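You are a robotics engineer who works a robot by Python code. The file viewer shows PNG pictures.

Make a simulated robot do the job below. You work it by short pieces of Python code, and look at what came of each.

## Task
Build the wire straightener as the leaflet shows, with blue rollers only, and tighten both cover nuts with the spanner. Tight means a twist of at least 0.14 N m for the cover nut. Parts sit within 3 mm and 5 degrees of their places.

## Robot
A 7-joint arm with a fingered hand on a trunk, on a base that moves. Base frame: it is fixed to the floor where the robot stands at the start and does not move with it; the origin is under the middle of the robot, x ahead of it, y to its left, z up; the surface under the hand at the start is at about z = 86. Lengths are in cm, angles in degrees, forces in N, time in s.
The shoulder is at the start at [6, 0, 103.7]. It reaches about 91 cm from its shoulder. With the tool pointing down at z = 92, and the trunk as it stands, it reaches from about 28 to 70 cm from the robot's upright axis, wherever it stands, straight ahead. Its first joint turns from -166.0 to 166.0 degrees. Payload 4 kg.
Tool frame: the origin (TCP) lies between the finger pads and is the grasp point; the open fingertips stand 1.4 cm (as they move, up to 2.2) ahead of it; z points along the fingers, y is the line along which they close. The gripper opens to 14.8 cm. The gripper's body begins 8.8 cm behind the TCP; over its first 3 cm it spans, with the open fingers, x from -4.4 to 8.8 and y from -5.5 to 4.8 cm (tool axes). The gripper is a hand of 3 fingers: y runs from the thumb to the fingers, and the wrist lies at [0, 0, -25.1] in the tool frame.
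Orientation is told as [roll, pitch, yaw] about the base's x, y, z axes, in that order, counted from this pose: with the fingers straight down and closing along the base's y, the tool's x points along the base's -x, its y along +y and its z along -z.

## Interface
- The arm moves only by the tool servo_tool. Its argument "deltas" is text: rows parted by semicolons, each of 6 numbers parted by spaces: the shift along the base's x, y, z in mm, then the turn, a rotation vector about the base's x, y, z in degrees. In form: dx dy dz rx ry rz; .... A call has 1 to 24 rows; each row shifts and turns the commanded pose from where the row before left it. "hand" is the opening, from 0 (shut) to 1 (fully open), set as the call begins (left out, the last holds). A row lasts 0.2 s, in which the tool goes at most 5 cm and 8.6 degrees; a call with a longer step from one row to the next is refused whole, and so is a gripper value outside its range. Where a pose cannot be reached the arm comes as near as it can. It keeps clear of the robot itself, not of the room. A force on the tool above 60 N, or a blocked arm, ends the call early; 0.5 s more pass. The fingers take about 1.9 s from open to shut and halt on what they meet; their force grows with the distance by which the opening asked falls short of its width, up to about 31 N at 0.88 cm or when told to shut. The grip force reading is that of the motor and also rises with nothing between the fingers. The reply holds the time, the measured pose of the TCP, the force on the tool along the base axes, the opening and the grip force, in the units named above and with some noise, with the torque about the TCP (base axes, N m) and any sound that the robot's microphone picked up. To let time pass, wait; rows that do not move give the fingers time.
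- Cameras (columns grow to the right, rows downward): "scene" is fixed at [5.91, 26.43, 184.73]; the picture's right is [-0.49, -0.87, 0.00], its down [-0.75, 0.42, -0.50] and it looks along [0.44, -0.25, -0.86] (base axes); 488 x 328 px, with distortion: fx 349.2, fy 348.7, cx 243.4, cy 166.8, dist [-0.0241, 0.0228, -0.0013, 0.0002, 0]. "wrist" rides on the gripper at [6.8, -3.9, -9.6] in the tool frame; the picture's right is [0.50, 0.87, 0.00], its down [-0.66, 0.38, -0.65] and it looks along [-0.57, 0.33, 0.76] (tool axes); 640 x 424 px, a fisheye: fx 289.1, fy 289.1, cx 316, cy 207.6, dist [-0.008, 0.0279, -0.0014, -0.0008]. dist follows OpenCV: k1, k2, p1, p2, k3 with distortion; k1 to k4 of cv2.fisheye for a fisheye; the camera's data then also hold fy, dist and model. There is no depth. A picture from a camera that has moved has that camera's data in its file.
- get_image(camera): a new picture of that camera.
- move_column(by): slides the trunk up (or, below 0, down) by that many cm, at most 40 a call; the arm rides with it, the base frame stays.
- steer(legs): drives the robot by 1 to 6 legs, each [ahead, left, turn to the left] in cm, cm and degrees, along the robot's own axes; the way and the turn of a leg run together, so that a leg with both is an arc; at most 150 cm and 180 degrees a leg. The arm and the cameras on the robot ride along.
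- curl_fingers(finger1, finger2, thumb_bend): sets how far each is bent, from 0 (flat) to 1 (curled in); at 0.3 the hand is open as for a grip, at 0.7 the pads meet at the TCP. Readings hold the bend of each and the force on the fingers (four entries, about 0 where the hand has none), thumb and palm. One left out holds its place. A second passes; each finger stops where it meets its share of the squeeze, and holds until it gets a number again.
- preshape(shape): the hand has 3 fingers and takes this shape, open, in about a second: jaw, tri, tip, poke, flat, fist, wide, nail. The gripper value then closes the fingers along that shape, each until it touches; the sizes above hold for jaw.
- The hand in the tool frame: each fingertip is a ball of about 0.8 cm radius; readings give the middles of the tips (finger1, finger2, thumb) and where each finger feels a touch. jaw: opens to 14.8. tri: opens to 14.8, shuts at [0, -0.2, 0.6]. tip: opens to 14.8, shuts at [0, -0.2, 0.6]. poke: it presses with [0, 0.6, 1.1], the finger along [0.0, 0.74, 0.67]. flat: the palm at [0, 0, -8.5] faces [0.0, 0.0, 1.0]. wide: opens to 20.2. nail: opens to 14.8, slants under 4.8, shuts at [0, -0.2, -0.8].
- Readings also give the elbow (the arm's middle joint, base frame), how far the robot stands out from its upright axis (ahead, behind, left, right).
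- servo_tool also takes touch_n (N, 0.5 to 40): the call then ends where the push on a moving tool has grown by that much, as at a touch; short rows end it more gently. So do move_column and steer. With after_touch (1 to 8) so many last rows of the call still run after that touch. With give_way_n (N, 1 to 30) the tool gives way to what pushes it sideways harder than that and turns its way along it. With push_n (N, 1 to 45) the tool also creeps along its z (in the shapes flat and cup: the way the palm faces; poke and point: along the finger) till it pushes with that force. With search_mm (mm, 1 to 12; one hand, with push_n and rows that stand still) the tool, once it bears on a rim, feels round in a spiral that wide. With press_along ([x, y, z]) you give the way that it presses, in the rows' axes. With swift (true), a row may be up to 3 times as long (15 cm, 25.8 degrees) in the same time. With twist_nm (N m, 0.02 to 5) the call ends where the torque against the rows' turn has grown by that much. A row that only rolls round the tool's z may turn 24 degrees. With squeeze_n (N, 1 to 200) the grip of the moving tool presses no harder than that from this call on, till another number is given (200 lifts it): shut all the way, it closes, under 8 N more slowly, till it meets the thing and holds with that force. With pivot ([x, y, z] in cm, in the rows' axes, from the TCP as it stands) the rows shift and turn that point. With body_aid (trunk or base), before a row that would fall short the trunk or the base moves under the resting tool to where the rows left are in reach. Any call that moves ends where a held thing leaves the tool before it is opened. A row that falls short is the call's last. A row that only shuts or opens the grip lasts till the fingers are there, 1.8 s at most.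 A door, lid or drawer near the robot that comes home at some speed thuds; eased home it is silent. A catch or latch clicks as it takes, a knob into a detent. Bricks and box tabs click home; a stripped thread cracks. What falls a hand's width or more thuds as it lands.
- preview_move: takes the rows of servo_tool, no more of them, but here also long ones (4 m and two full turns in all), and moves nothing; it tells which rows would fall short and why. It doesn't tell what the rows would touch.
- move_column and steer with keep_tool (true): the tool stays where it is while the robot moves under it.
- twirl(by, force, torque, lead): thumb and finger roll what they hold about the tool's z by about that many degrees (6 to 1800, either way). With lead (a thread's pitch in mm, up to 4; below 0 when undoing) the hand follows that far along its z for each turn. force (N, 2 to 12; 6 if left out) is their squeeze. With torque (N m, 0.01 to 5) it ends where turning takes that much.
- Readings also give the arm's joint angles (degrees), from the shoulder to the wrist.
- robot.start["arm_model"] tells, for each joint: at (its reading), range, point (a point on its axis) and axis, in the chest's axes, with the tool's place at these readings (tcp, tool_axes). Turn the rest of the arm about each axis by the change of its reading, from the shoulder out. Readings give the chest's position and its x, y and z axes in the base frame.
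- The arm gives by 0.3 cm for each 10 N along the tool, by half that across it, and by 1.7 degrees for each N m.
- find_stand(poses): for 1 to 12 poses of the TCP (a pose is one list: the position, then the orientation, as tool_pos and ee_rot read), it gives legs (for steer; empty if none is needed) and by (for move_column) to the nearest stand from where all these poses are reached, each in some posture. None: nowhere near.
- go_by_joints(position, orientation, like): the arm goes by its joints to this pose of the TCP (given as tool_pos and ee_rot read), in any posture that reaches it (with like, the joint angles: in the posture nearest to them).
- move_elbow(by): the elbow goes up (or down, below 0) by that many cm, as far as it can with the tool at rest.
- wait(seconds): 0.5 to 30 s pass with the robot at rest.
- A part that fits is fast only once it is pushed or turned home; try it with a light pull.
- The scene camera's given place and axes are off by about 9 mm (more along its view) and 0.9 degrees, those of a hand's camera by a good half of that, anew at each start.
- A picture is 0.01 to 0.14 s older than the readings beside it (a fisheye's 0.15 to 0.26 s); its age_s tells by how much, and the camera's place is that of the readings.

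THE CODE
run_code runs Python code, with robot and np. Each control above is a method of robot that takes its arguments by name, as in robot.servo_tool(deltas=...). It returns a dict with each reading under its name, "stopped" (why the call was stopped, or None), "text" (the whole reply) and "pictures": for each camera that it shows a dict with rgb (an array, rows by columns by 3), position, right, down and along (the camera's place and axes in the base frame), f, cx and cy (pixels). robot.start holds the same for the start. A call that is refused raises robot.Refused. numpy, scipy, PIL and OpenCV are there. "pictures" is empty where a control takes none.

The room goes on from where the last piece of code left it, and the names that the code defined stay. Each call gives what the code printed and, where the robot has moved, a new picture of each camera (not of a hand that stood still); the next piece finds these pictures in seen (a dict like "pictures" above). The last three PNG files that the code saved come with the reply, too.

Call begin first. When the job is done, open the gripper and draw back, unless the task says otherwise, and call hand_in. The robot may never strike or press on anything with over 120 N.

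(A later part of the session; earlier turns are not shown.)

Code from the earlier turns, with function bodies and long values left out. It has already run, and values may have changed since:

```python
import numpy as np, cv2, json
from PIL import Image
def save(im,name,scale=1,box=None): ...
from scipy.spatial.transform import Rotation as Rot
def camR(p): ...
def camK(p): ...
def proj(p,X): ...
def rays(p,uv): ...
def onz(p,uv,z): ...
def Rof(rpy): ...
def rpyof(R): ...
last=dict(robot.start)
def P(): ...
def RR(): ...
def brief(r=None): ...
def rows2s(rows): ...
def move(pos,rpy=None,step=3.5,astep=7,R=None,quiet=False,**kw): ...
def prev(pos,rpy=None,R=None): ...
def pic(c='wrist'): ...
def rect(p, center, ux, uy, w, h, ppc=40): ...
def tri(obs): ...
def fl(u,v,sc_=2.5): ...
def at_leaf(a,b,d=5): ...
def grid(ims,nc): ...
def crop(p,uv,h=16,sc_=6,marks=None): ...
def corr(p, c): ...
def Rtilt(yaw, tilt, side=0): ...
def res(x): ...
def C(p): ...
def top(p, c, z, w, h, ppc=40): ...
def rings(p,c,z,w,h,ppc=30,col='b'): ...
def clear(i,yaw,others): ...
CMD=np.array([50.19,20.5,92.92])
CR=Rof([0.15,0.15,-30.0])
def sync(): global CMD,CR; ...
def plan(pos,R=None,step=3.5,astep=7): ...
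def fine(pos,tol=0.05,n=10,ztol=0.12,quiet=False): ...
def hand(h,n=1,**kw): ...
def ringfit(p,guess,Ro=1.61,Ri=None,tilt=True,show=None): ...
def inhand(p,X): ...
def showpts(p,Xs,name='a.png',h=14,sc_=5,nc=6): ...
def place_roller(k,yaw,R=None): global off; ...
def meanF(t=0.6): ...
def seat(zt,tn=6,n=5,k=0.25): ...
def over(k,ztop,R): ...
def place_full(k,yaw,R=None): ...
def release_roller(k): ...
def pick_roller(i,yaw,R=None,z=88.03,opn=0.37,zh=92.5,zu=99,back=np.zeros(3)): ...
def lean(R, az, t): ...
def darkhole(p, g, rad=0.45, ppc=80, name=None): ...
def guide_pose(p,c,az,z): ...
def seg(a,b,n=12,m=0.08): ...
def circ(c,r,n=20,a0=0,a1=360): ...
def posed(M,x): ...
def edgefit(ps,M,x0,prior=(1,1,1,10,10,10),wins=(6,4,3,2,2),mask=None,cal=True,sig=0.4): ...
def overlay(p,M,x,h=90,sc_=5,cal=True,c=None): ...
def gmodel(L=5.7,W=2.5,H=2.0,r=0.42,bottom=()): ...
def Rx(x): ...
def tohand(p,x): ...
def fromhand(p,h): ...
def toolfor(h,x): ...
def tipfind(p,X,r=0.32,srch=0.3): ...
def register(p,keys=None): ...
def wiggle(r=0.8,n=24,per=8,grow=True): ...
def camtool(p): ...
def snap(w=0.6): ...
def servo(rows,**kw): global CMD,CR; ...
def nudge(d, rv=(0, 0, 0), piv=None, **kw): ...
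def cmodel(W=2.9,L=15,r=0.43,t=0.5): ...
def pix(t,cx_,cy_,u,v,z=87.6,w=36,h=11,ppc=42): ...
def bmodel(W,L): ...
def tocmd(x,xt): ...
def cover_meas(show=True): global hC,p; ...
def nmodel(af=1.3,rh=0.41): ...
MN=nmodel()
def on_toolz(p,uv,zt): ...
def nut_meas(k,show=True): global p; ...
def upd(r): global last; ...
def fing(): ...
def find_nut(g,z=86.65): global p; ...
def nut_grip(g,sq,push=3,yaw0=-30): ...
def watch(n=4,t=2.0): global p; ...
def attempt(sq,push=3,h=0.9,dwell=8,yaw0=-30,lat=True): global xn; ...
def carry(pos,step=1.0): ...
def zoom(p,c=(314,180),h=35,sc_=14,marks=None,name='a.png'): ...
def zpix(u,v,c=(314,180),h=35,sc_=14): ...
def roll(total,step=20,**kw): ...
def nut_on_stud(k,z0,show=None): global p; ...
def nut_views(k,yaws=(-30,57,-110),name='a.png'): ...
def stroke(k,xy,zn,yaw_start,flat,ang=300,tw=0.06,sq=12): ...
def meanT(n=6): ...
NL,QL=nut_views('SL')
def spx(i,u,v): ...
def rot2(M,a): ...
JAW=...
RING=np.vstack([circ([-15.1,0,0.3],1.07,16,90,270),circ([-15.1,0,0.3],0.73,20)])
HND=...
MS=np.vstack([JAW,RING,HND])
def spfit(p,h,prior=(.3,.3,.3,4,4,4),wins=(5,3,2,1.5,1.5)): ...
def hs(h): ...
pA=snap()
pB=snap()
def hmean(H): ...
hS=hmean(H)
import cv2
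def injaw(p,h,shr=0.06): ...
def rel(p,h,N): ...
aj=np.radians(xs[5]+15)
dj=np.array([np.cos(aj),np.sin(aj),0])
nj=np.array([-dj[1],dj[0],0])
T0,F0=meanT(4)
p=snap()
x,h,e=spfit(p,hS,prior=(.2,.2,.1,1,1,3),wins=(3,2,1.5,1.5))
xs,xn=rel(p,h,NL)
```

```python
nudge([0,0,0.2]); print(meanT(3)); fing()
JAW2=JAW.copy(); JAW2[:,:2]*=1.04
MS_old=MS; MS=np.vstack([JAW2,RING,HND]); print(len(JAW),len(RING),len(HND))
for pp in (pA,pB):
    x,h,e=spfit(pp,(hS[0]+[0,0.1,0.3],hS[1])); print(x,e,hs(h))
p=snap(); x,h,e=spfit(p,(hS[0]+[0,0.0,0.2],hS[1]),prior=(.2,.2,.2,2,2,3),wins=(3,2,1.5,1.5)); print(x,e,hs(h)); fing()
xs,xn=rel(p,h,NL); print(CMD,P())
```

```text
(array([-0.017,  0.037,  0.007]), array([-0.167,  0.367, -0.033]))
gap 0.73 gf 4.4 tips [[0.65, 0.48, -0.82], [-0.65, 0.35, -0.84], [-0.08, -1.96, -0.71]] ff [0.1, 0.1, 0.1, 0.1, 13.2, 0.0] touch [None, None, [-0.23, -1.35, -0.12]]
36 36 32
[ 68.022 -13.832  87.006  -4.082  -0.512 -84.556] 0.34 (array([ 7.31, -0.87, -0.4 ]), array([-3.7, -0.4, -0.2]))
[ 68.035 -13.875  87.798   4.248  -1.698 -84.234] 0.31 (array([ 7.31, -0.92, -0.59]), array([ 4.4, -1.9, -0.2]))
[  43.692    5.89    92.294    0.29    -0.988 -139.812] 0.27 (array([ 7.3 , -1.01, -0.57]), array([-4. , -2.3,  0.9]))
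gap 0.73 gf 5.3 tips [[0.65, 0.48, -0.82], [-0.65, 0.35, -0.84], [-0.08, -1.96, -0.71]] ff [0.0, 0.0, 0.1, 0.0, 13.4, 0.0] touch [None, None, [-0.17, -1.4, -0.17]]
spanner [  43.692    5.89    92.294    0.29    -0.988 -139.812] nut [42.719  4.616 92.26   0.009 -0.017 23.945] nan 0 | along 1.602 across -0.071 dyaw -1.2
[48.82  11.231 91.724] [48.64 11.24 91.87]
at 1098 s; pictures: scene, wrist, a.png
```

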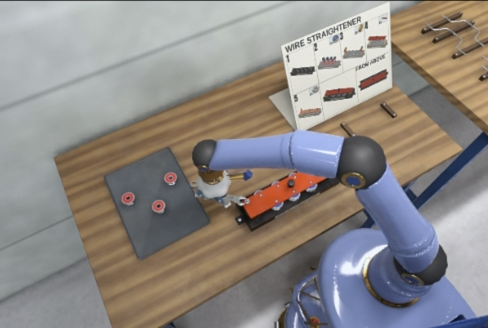

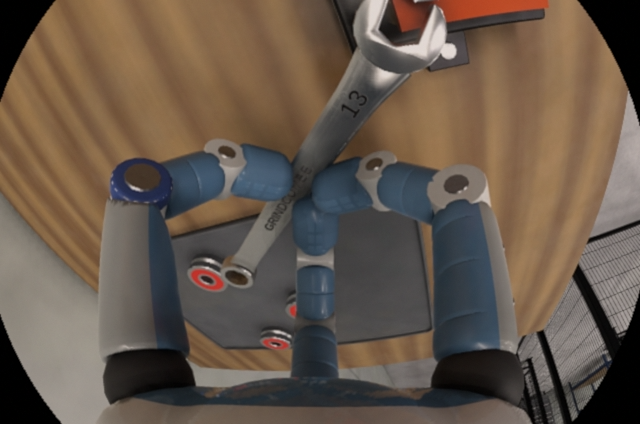

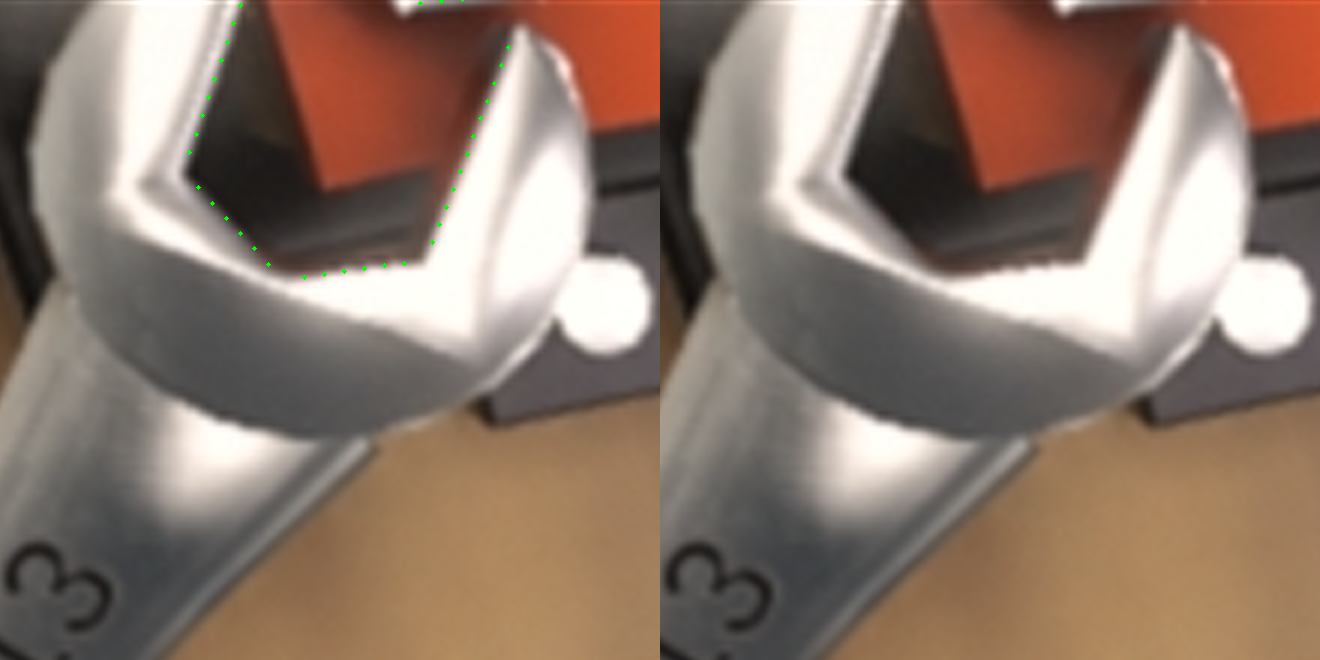

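```python
hS2=h
MND=[]
for k in range(6):
    a=np.radians(60*k); n_=np.array([np.cos(a),np.sin(a)]); t_=np.array([-n_[1],n_[0]])
    for s in np.linspace(-0.3,0.3,11): MND.append(np.r_[0.65*n_+s*t_,0,t_,0])
MND=np.array(MND)
def rel(p,h,N,name='a.png',da=4):
    xs=fromhand(p,h)
    xn,e,n=edgefit(p,MND,np.array(N),prior=(.3,.3,.02,.1,.1,da),wins=(4,3,2,1.5,1.5),mask=injaw(p,h,-0.03))
    a=np.radians(xs[5]+15); d=np.array([np.cos(a),np.sin(a)]); nn=np.array([-d[1],d[0]]); o=xn[:2]-xs[:2]
    print('spanner',xs,'nut',xn,e,n,'| along %.3f across %.3f dyaw %.1f'%(o@d,o@nn,(xn[5]+30-xs[5]-15+30)%60-30))
    c=proj(C(p),xs[:3])[0]; q=C(p); uv=np.vstack([proj(q,posed(MS,xs)[0]),proj(q,posed(MND,xn)[0])])
    Image.fromarray(np.hstack([crop(p,[c[0],55],55,6,uv),crop(p,[c[0],55],55,6)])).save(name)
    return xs,xn
def load(n=2,F0_=None):
    T,F=meanT(n); F=F-F0; T=T-T0
    print('  Fd %.2f Fn %.2f Fz %.2f T'%(F@dj,F@nj,F[2]),np.round(T,3)); return F,T
nudge(0.15*dj-0.055*nj+[0,0,0.08]); F,T=load()
for i in range(4):
    nudge(0.12*dj); F,T=load()
    if F@dj<-1.5: break
p=snap(); x,h,e=spfit(p,hS2,prior=(.2,.2,.05,1,1,3),wins=(3,2,1.5,1.5)); print(x,e,hs(h)); fing()
xs,xn=rel(p,h,NL); print(CMD,P())
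```

```text
Fd 0.51 Fn 0.28 Fz -0.20 T [-0.025  0.022 -0.03 ]
  Fd -1.38 Fn 0.07 Fz 0.25 T [-0.005  0.048  0.   ]
  Fd -1.23 Fn 0.12 Fz -0.35 T [-0.045  0.012 -0.01 ]
  Fd -0.26 Fn -0.03 Fz 0.60 T [-0.03   0.018 -0.01 ]
  Fd -1.03 Fn 0.02 Fz -0.05 T [-0.02   0.022  0.05 ]
[  43.233    5.305   92.341   -0.15    -1.133 -140.333] 0.24 (array([ 7.29, -0.95, -0.61]), array([-4.4, -2.5,  0.4]))
gap 0.73 gf 4.9 tips [[0.65, 0.48, -0.82], [-0.65, 0.35, -0.84], [-0.08, -1.96, -0.71]] ff [0.1, 0.0, 0.0, 0.1, 13.1, 0.1] touch [None, None, [-0.19, -1.42, -0.05]]
spanner [  43.233    5.305   92.341   -0.15    -1.133 -140.333] nut [42.636  4.524 92.26   0.009 -0.017 24.065] 0.09 21 | along 0.983 across -0.036 dyaw -0.6
[48.403 10.756 91.804] [48.46 10.79 91.93]
at 1107 s; pictures: scene, wrist, a.png
```

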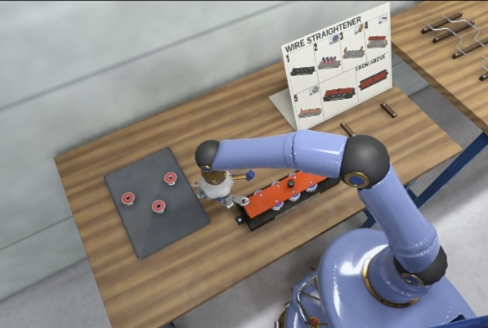

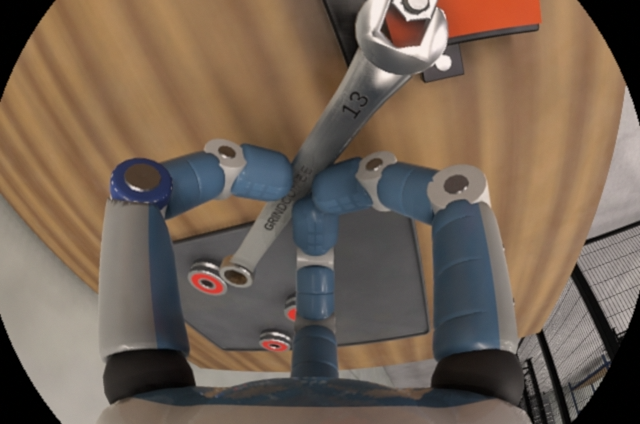

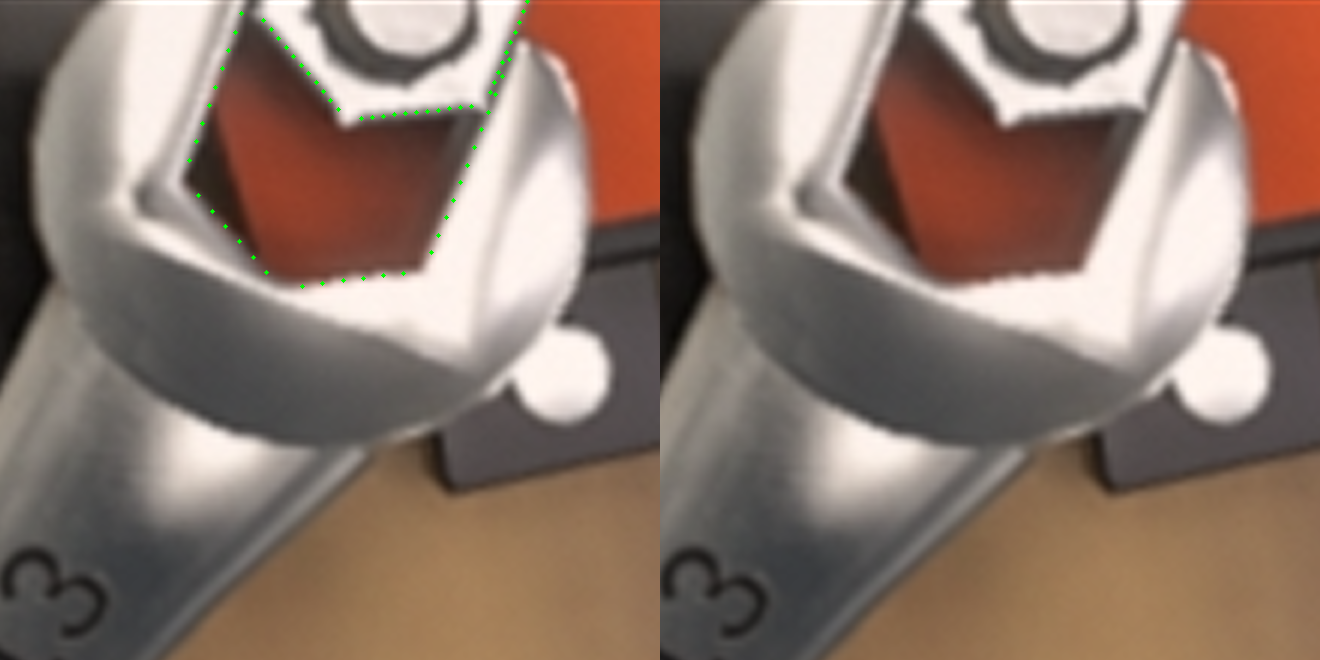

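```python
hS2=h
for i in range(4):
    nudge(0.22*dj); F,T=load()
    if F@dj<-2.5: break
p=snap(); x,h,e=spfit(p,hS2,prior=(.1,.1,.05,1,1,2),wins=(2,1.5,1.5)); print(x,e,hs(h)); fing()
xs,xn=rel(p,hS2,NL); print(CMD,P())
```

```text
Fd -0.85 Fn 0.52 Fz -0.15 T [-0.025  0.042  0.005]
  Fd -0.74 Fn 0.04 Fz 0.00 T [-0.04   0.038  0.   ]
  Fd -1.39 Fn 0.50 Fz 0.35 T [-0.065  0.028  0.035]
  Fd -0.21 Fn -0.18 Fz 0.50 T [-0.015  0.012 -0.005]
[  42.845    4.725   92.38    -0.813   -1.253 -140.191] 0.27 (array([ 7.29, -0.97, -0.66]), array([-5. , -2.6,  0.5]))
gap 0.73 gf 4.8 tips [[0.65, 0.48, -0.82], [-0.65, 0.35, -0.84], [-0.08, -1.96, -0.71]] ff [0.1, 0.0, 0.0, 0.0, 12.1, 0.0] touch [None, None, [-0.26, -1.4, -0.14]]
spanner [  42.834    4.737   92.323   -0.201   -1.147 -140.245] nut [42.724  4.683 92.21  -0.001 -0.027 24.11 ] 0.32 51 | along 0.108 across -0.059 dyaw -0.6
[47.882 10.046 91.804] [47.89 10.08 91.78]
at 1113 s; pictures: scene, wrist, a.png
```

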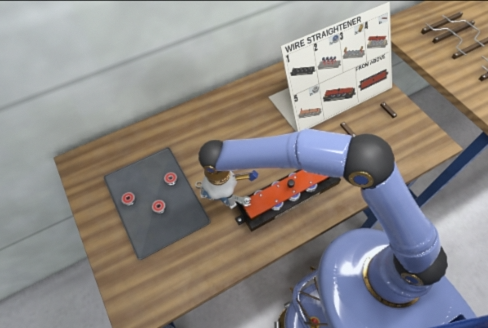

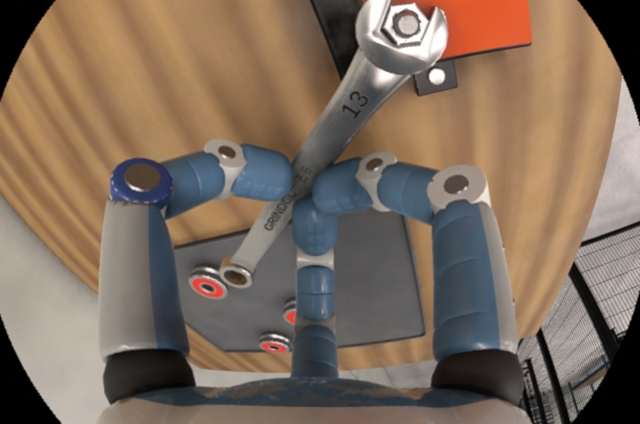

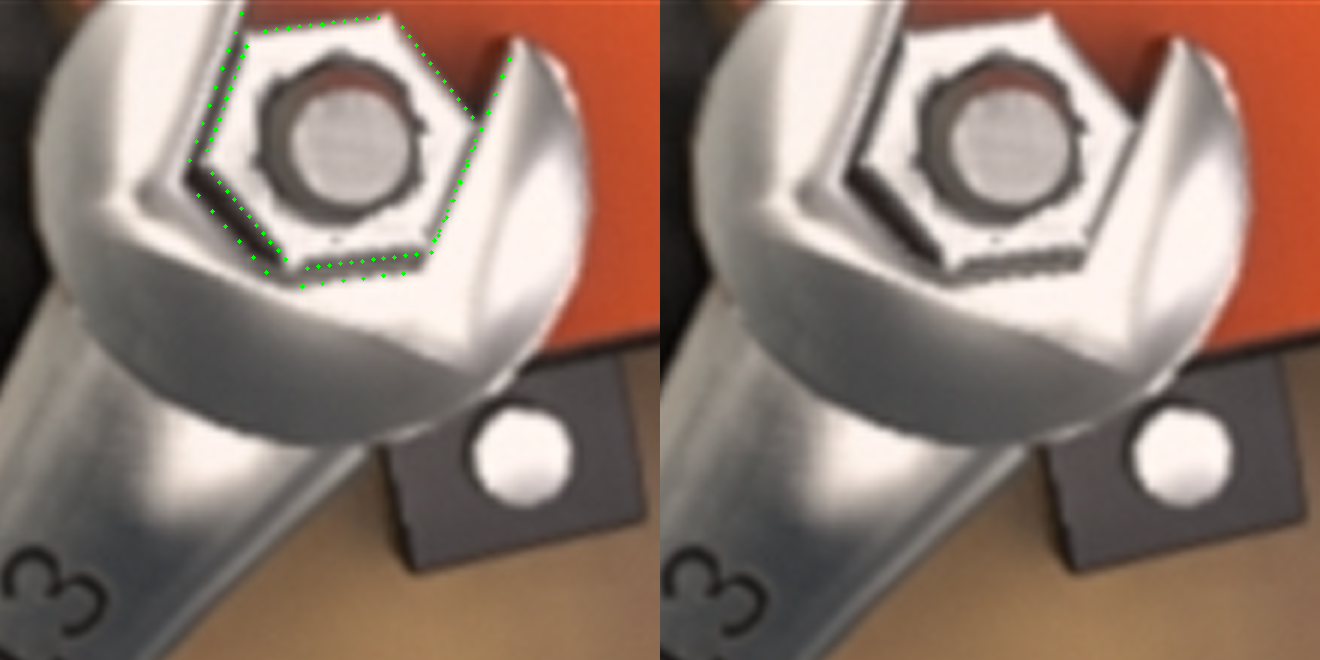

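```python
nudge(0.06*dj)
PIV=CMD+(np.r_[xn[:2],92.0]-p['tool_pos']); print(PIV)
def tq(n=3):
    T,F=meanT(n); F=F-F0; T=T-T0; r_=(CMD-PIV)/100
    u=-r_/np.linalg.norm(r_[:2])
    t=T[2]+r_[0]*F[1]-r_[1]*F[0]
    return t,F,T,F[:2]@u[:2]
def turn(a,n=3):
    r=nudge([0,0,0],rv=(0,0,a),piv=PIV); t,F,T,Fr=tq(n)
    print('yaw %.1f  Tn %.3f  Fr %.2f Fz %.2f T'%(rpyof(CR)[2],t,Fr,F[2]),np.round(T,3),last['finger forces'],last['finger_gap'],r['stopped']); return t
def look(N):
    global p,hS2,xs,xn
    p=snap(); x,h,e=spfit(p,hS2,prior=(.15,.15,.05,1,1,3),wins=(3,2,1.5,1.5)); print('in hand',hs(h),e); hS2=h
    N=np.array(N,float); N[5]=(x[5]+15-30)
    xs,xn=rel(p,h,N,da=6); print('nut yaw mod 60: %.1f'%(xn[5]%60))
print(tq(4))
for i in range(5):
    t=turn(2.5)
    if abs(t)>0.25: break
look(NL)
```

```text
[42.674  4.598 91.98 ]
(np.float64(0.04283818423989001), array([1.825, 2.25 , 0.225]), array([-0.028,  0.048,  0.025]), np.float64(-2.8872505618746853))
yaw 42.0  Tn -0.072  Fr -2.81 Fz -0.20 T [-0.04   0.006  0.013] [0.1, 0.0, 0.0, 0.0, 12.3, 0.0] 0.73 None
yaw 44.5  Tn -0.222  Fr -2.12 Fz 0.10 T [-0.06   0.006  0.   ] [0.0, 0.1, 0.0, 0.1, 13.8, 0.1] 0.73 None
yaw 47.0  Tn -0.205  Fr -1.13 Fz 0.23 T [-0.05   0.019  0.   ] [0.0, 0.0, 0.0, 0.0, 13.4, 0.0] 0.73 None
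yaw 49.5  Tn -0.144  Fr -1.42 Fz 0.37 T [-0.047  0.026  0.02 ] [0.0, 0.0, 0.1, 0.1, 14.4, 0.0] 0.76 None
yaw 52.0  Tn -0.123  Fr -2.80 Fz 0.10 T [-0.027 -0.014  0.037] [0.0, 0.1, 0.0, 0.0, 13.3, 0.0] 0.76 None
in hand (array([ 7.28, -0.97, -0.7 ]), array([-5.4, -2.8,  0.4])) 0.29
spanner [  42.948    4.602   92.46    -0.989   -1.472 -128.018] nut [  42.829    4.545   92.209    0.019   -0.006 -145.591] 0.34 53 | along 0.099 across -0.087 dyaw -2.6
nut yaw mod 60: 34.4
at 1126 s; pictures: scene, wrist, a.png
```

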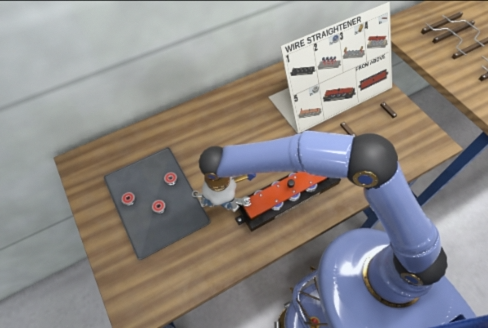

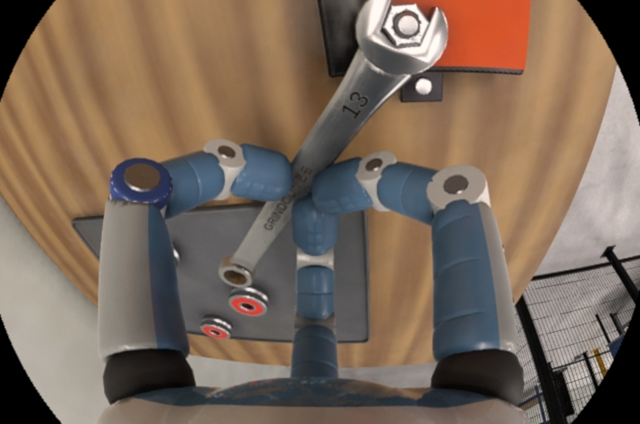

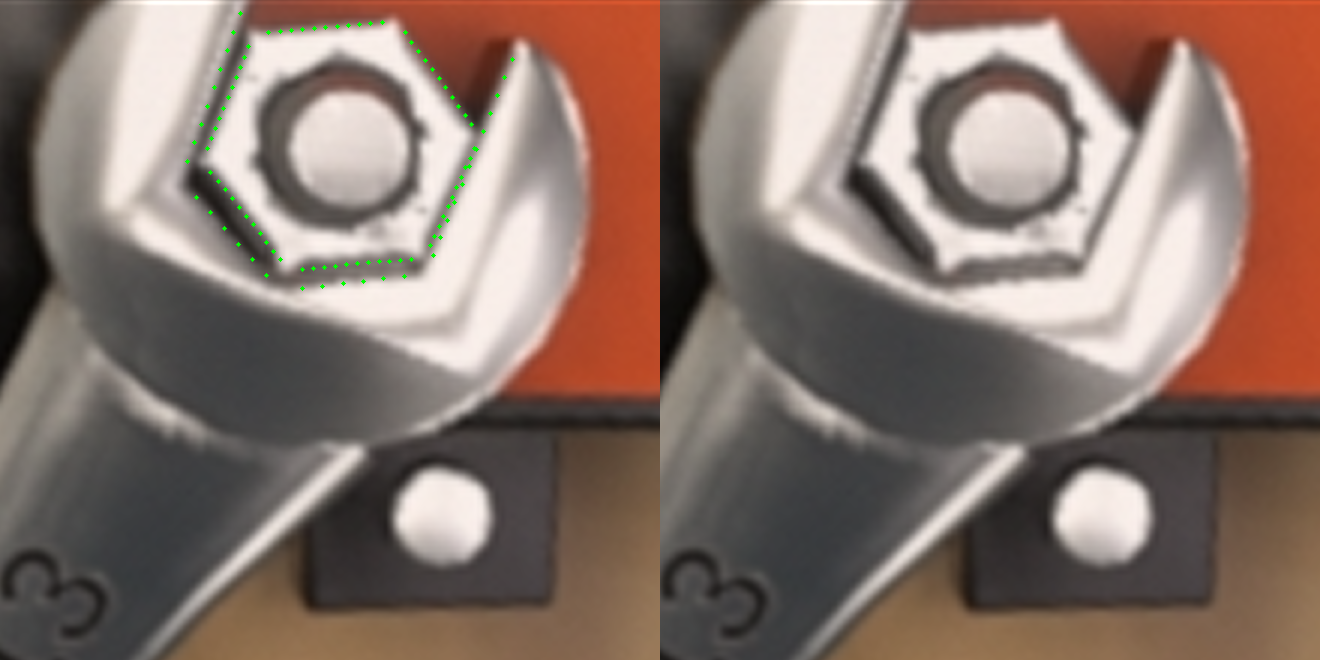

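```python
def meanT(n=6):
    L=[];F=[]
    for i in range(n):
        r=upd(robot.wait(seconds=0.6)); L.append(r['ft_torque']); F.append(r.get('mean force',r['force']))
    return np.mean(L,0),np.mean(F,0)
for i in range(6):
    t=turn(2.5)
look(NL)
```

```text
yaw 54.5  Tn -0.175  Fr -3.61 Fz -0.17 T [-0.047  0.012  0.043] [0.0, 0.0, 0.1, 0.1, 13.1, 0.0] 0.76 None
yaw 57.0  Tn -0.160  Fr -2.79 Fz 0.24 T [-0.04   0.016  0.05 ] [0.1, 0.0, 0.0, 0.1, 14.8, 0.1] 0.76 None
yaw 59.5  Tn -0.166  Fr -2.82 Fz 0.20 T [-0.043  0.009  0.023] [0.1, 0.1, 0.0, 0.1, 14.8, 0.0] 0.76 None
yaw 62.0  Tn -0.170  Fr -1.88 Fz 0.43 T [-0.047  0.012 -0.003] [0.0, 0.1, 0.1, 0.0, 15.3, 0.0] 0.76 None
yaw 64.5  Tn -0.158  Fr -1.63 Fz 0.24 T [-0.027  0.016  0.037] [0.0, 0.1, 0.1, 0.1, 14.5, 0.0] 0.76 None
yaw 67.0  Tn -0.134  Fr -3.02 Fz 0.15 T [-0.033 -0.004  0.023] [0.0, 0.1, 0.0, 0.1, 13.8, 0.1] 0.76 None
in hand (array([ 7.27, -1.  , -0.76]), array([-4.2, -3.3,  0.6])) 0.3
spanner [  42.781    4.58    92.522    0.52    -2.1   -112.556] nut [  42.676    4.484   92.211    0.022   -0.006 -130.225] 0.29 52 | along 0.109 across -0.092 dyaw -2.7
nut yaw mod 60: 49.8
at 1141 s; pictures: scene, wrist, a.png
```

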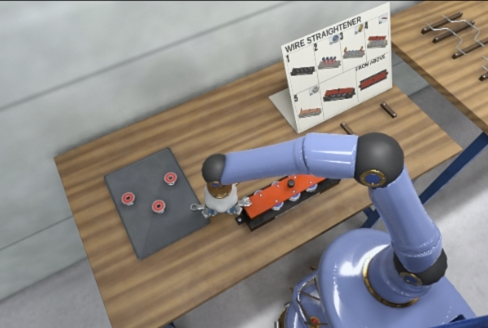

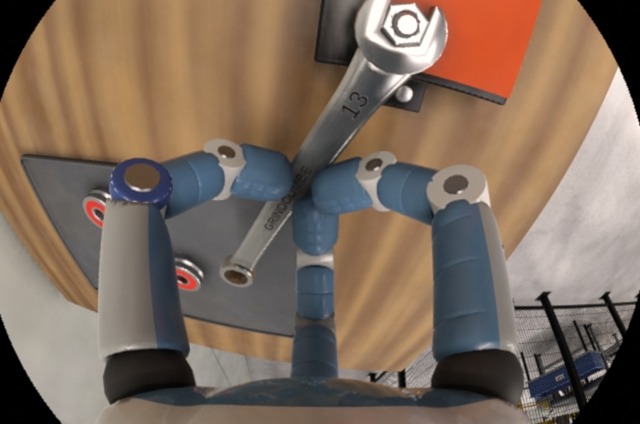

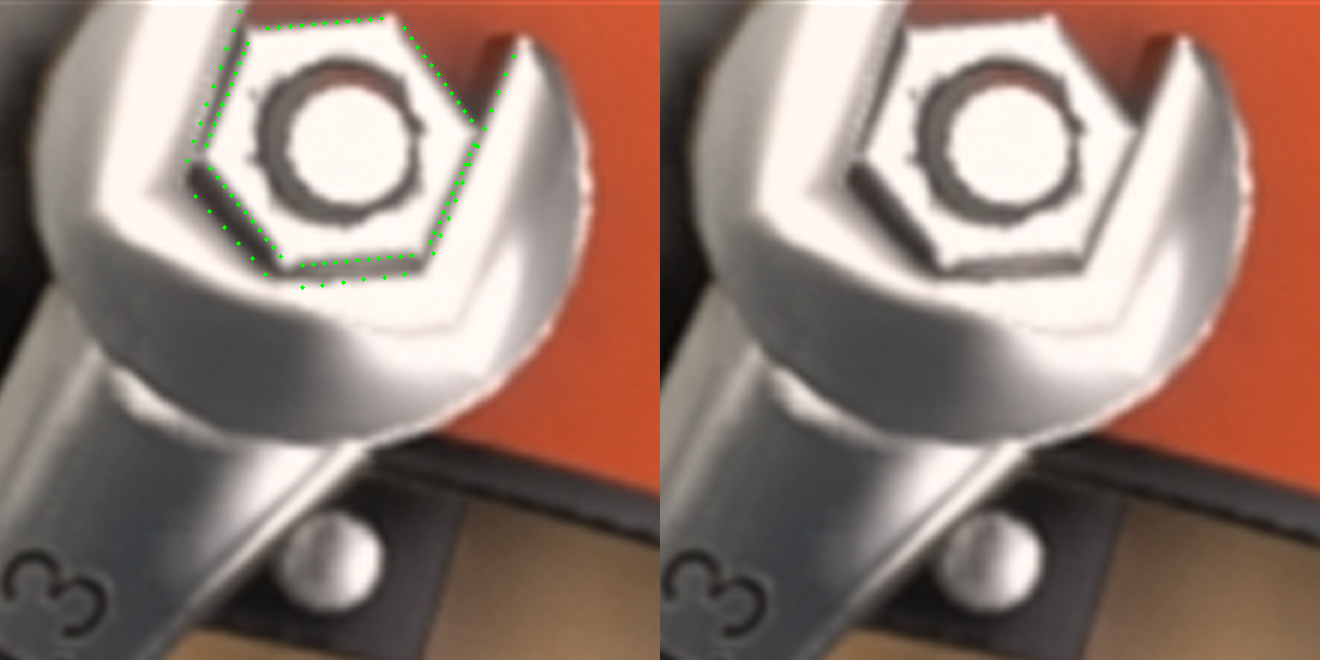

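```python
print(last['joint angles'])
def turn(a,n=3,sub=2.5):
    k=int(np.ceil(abs(a)/sub)); rows=[]; c=CMD.copy()
    for i in range(k):
        v=c-PIV; d=Rot.from_rotvec([0,0,a/k],degrees=True).apply(v)-v; c=c+d; rows.append(list(d*10)+[0,0,a/k])
    r=servo(rows); t,F,T,Fr=tq(n)
    print('yaw %.1f  Tn %.3f  Fr %.2f Fz %.2f T'%(rpyof(CR)[2],t,Fr,F[2]),np.round(T,3),last['finger forces'],last['finger_gap'],r['stopped']); return t
for i in range(7):
    t=turn(5)
    if abs(t)<0.04: break
look(NL); print(last['joint angles'])
```

```text
[-25.8, 30.4, 20.2, 94.3, -16.9, 55.0, -104.1]
yaw 72.0  Tn -0.074  Fr -2.61 Fz 0.48 T [-0.063  0.006  0.037] [0.1, 0.0, 0.0, 0.1, 14.2, 0.0] 0.76 None
yaw 77.0  Tn -0.118  Fr -1.69 Fz -0.02 T [-0.027 -0.018  0.013] [0.0, 0.0, 0.1, 0.1, 13.0, 0.0] 0.76 None
yaw 82.0  Tn -0.072  Fr -0.63 Fz 0.37 T [-0.053  0.003  0.013] [0.0, 0.0, 0.0, 0.0, 13.8, 0.0] 0.76 None
yaw 87.0  Tn -0.087  Fr -1.31 Fz 0.12 T [-0.037 -0.031  0.037] [0.0, 0.0, 0.1, 0.1, 13.7, 0.0] 0.76 None
yaw 92.0  Tn -0.081  Fr -0.94 Fz 0.13 T [-0.043  0.009  0.03 ] [0.1, 0.0, 0.2, 0.0, 13.2, 0.0] 0.76 None
yaw 97.0  Tn -0.051  Fr 1.33 Fz 0.13 T [-0.053 -0.011  0.007] [0.1, 0.0, 0.0, 0.1, 13.4, 0.0] 0.76 None
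yaw 102.0  Tn -0.054  Fr 1.32 Fz -0.02 T [-0.023 -0.001  0.007] [0.0, 0.1, 0.0, 0.1, 13.2, 0.0] 0.76 None
in hand (array([ 7.27, -1.1 , -0.93]), array([-4.1, -3.9,  1.2])) 0.3
spanner [ 42.822   4.718  92.697   0.52   -2.619 -76.914] nut [ 42.756   4.565  92.22    0.019  -0.008 -94.494] 0.29 47 | along 0.104 across -0.130 dyaw -2.6
nut yaw mod 60: 25.5
[-18.7, 25.7, 30.6, 104.2, -18.7, 50.2, -134.0]
at 1160 s; pictures: scene, wrist, a.png
```

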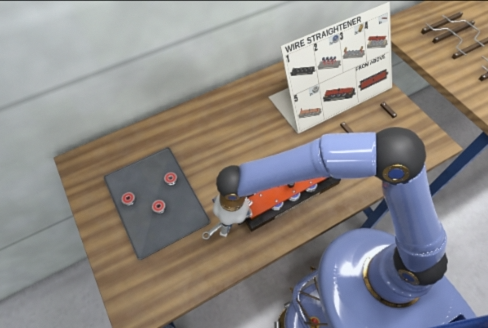

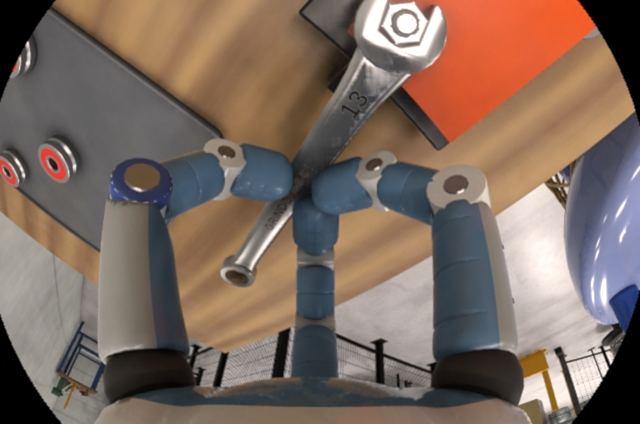

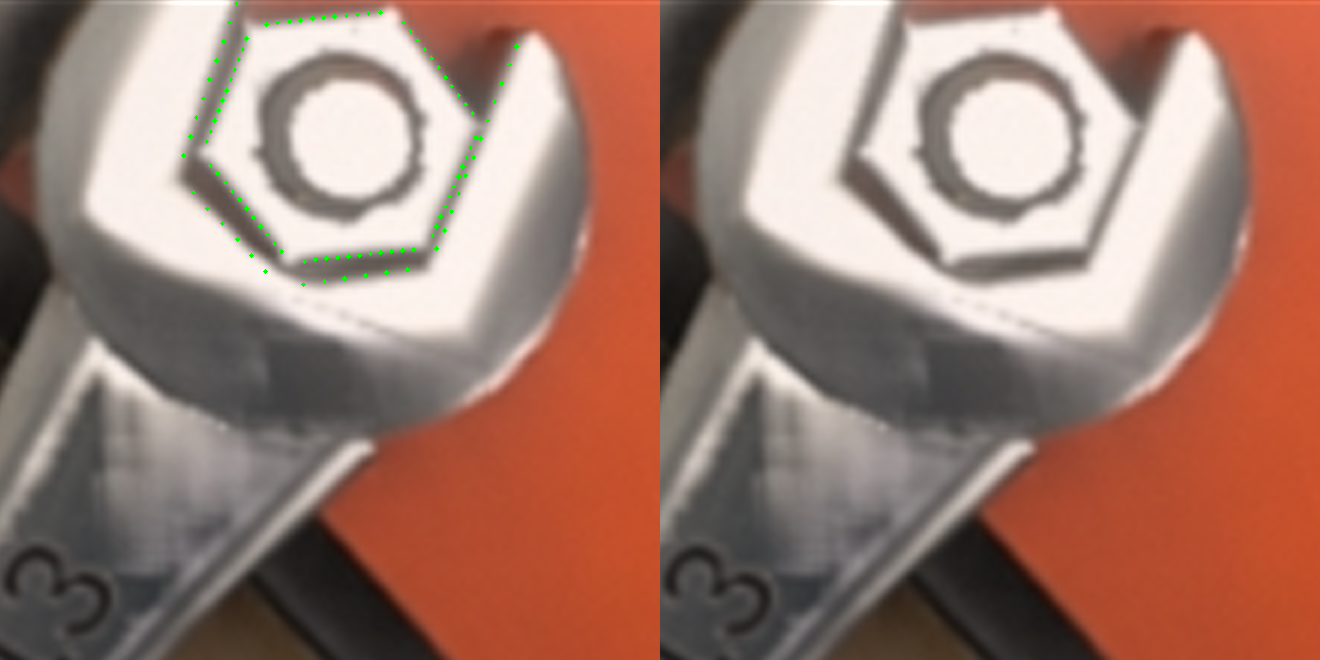

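```python
hS2=(np.array([7.29,-0.96,-0.6]),hS2[1])
LOG=[]
for i in range(13):
    t=turn(-5); LOG.append((rpyof(CR)[2],t))
    if len(LOG)>1 and np.mean([l[1] for l in LOG[-2:]])>0.22: break
look(NL)
```

```text
yaw 97.1  Tn 0.012  Fr -0.03 Fz 0.05 T [-0.033  0.016  0.   ] [0.0, 0.0, 0.0, 0.0, 11.5, 0.0] 0.76 None
yaw 92.1  Tn 0.058  Fr -0.91 Fz 0.60 T [-0.03   0.009  0.023] [0.0, 0.1, 0.0, 0.1, 13.5, 0.0] 0.76 None
yaw 87.1  Tn 0.033  Fr -2.63 Fz -0.07 T [-0.023 -0.008  0.04 ] [0.0, 0.1, 0.0, 0.1, 12.6, 0.1] 0.76 None
yaw 82.1  Tn 0.019  Fr -0.29 Fz 0.14 T [-0.043  0.006 -0.023] [0.0, 0.0, 0.0, 0.0, 10.8, 0.1] 0.75 None
yaw 77.1  Tn 0.041  Fr -0.66 Fz 0.21 T [-0.053 -0.001  0.03 ] [0.1, 0.1, 0.1, 0.1, 12.1, 0.1] 0.75 None
yaw 72.1  Tn 0.026  Fr -2.62 Fz 0.40 T [-0.017  0.012  0.03 ] [0.1, 0.0, 0.0, 0.0, 11.4, 0.0] 0.75 None
yaw 67.1  Tn 0.036  Fr -2.88 Fz 0.21 T [-0.05   0.019  0.03 ] [0.0, 0.1, 0.1, 0.1, 11.6, 0.1] 0.75 None
yaw 62.1  Tn 0.083  Fr -3.32 Fz 0.02 T [-0.027  0.016  0.06 ] [0.0, 0.1, 0.0, 0.0, 10.1, 0.1] 0.75 None
yaw 57.1  Tn 0.024  Fr -3.63 Fz 0.13 T [-0.04   0.029  0.023] [0.1, 0.0, 0.0, 0.0, 10.4, 0.0] 0.74 None
yaw 52.1  Tn 0.063  Fr -2.85 Fz 0.03 T [-0.01   0.006  0.003] [0.0, 0.0, 0.1, 0.1, 9.5, 0.1] 0.74 None
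yaw 47.1  Tn 0.059  Fr -2.73 Fz -0.04 T [-0.023  0.012 -0.007] [0.1, 0.1, 0.0, 0.0, 10.0, 0.0] 0.74 None
yaw 42.1  Tn 0.057  Fr -4.03 Fz 0.07 T [-0.013  0.042  0.   ] [0.1, 0.0, 0.1, 0.1, 10.4, 0.1] 0.74 None
yaw 37.1  Tn 0.210  Fr -1.71 Fz -0.15 T [-0.007  0.032  0.05 ] [0.0, 9.5, 0.1, 0.0, 9.5, 0.0] 0.73 None
in hand (array([ 7.27, -1.02, -0.57]), array([-5.3, -3.2,  1.6])) 0.33
spanner [  42.791    4.767   92.332   -0.514   -1.908 -141.37 ] nut [  42.726    4.66    92.244    0.005   -0.012 -153.611] 0.31 45 | along 0.125 across 0.011 dyaw 2.8
nut yaw mod 60: 26.4
at 1194 s; pictures: scene, wrist, a.png
```

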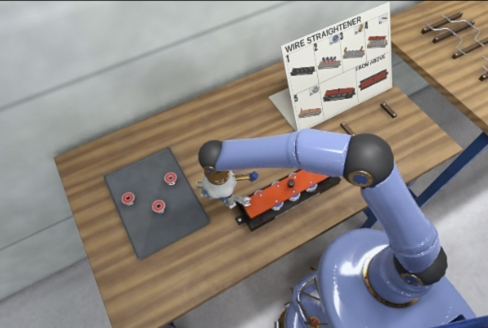

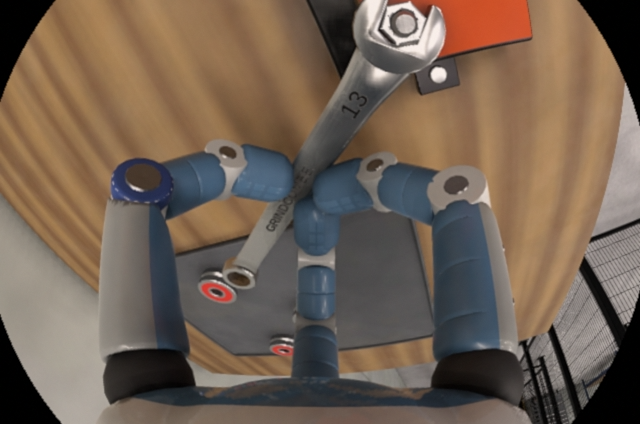

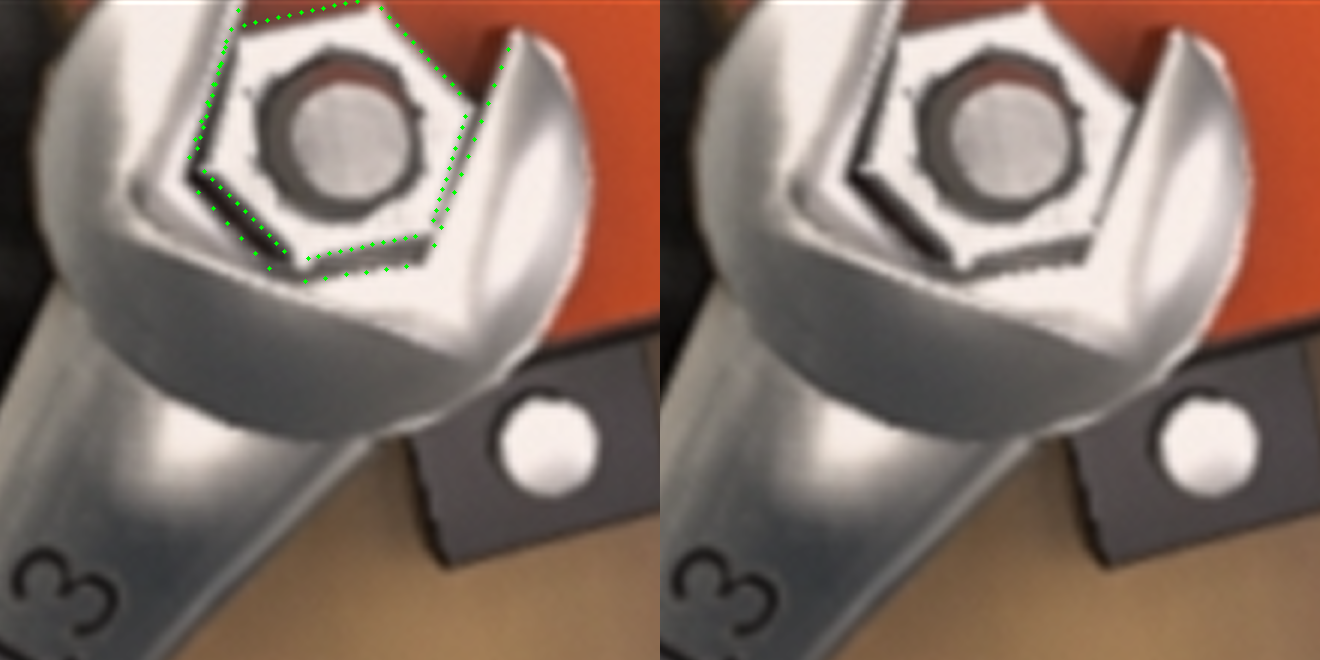

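```python
for i in range(3):
    t,F,T,Fr=tq(4); print(round(t,3),F,T,Fr)
print('raw baseline',F0,T0)
```

```text
0.214 [-0.475  2.812 -0.078] [-0.02   0.035  0.037] -1.6139572798642252
0.214 [-0.513  2.917 -0.125] [-0.02  0.03  0.03] -1.6600039291473236
0.186 [-0.355  2.785 -0.15 ] [-0.03   0.033  0.018] -1.681090878598685
raw baseline [-0.275 -0.025 -0.4  ] [-0.    -0.013 -0.01 ]
at 1201 s; pictures: scene, wrist
```

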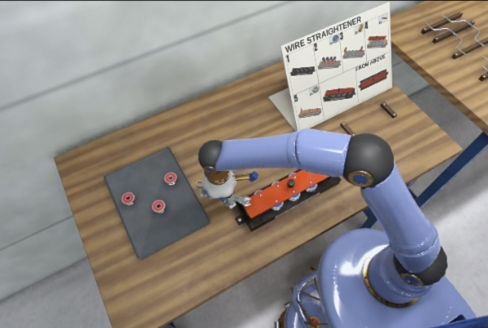

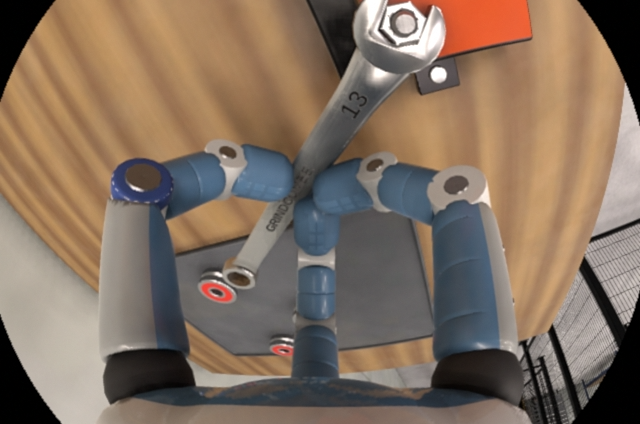

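```python
for i in range(4):
    t=turn(-0.7,n=5)
    if t>0.24: break
look(NL)
```

```text
yaw 36.4  Tn 0.079  Fr -3.05 Fz 0.34 T [-0.024  0.046  0.03 ] [0.0, 0.1, 0.0, 0.1, 10.9, 0.0] 0.74 None
yaw 35.7  Tn 0.133  Fr -2.94 Fz 0.04 T [-0.01   0.016  0.022] [0.0, 0.1, 0.0, 0.1, 9.9, 0.1] 0.74 None
yaw 35.0  Tn 0.123  Fr -4.76 Fz 0.26 T [-0.002  0.019  0.05 ] [0.1, 0.0, 0.0, 0.0, 10.4, 0.1] 0.74 None
yaw 34.3  Tn 0.169  Fr -4.71 Fz 0.50 T [-0.03   0.024  0.024] [0.1, 0.0, 0.0, 0.0, 10.2, 0.0] 0.74 None
in hand (array([ 7.25, -0.92, -0.63]), array([-4.6, -2.7,  0.7])) 0.29
spanner [  42.774    4.714   92.259   -0.024   -1.36  -144.993] nut [  42.667    4.671   92.234    0.009   -0.006 -157.737] 0.25 43 | along 0.102 across -0.054 dyaw 2.3
nut yaw mod 60: 22.3
at 1216 s; pictures: scene, wrist, a.png
```

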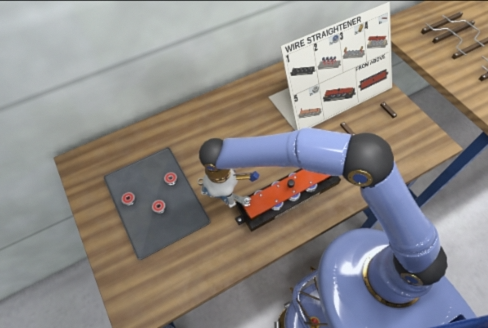

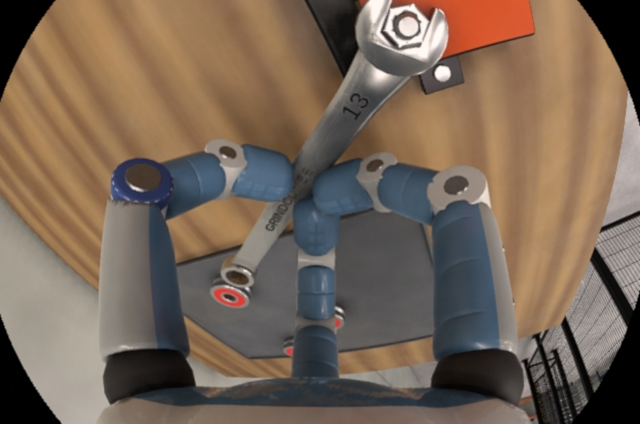

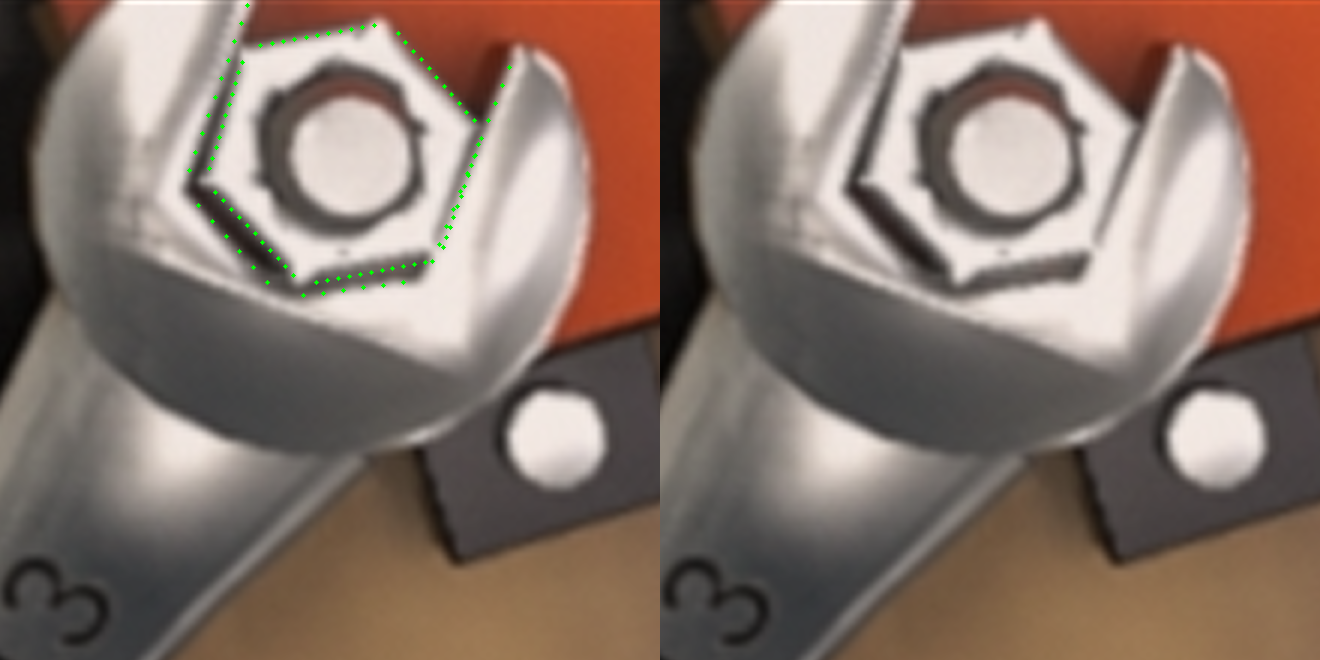

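```python
turn(2.5)
u=(PIV-CMD); u[2]=0; u/=np.linalg.norm(u)
nudge(-0.06*u+[0,0,0.2]); PIV=PIV-0.06*u; print(tq(4))
look(NL)
```

```text
yaw 36.8  Tn 0.012  Fr -2.44 Fz 0.15 T [-0.027  0.036  0.023] [0.0, 0.0, 0.0, 0.0, 11.1, 0.0] 0.74 None
(np.float64(-0.0037814245827877263), array([ 1.405,  0.767, -0.41 ]), array([-0.005,  0.005,  0.028]), np.float64(-1.5456817302657309))
in hand (array([ 7.4 , -1.02, -0.54]), array([-2.7, -1.2,  1. ])) 0.3
spanner [  42.716    4.462   92.582    1.952    0.149 -142.43 ] nut [  42.693    4.514   92.247    0.009   -0.011 -156.04 ] 0.1 39 | along -0.027 across -0.050 dyaw 1.4
nut yaw mod 60: 24.0
at 1222 s; pictures: scene, wrist, a.png
```

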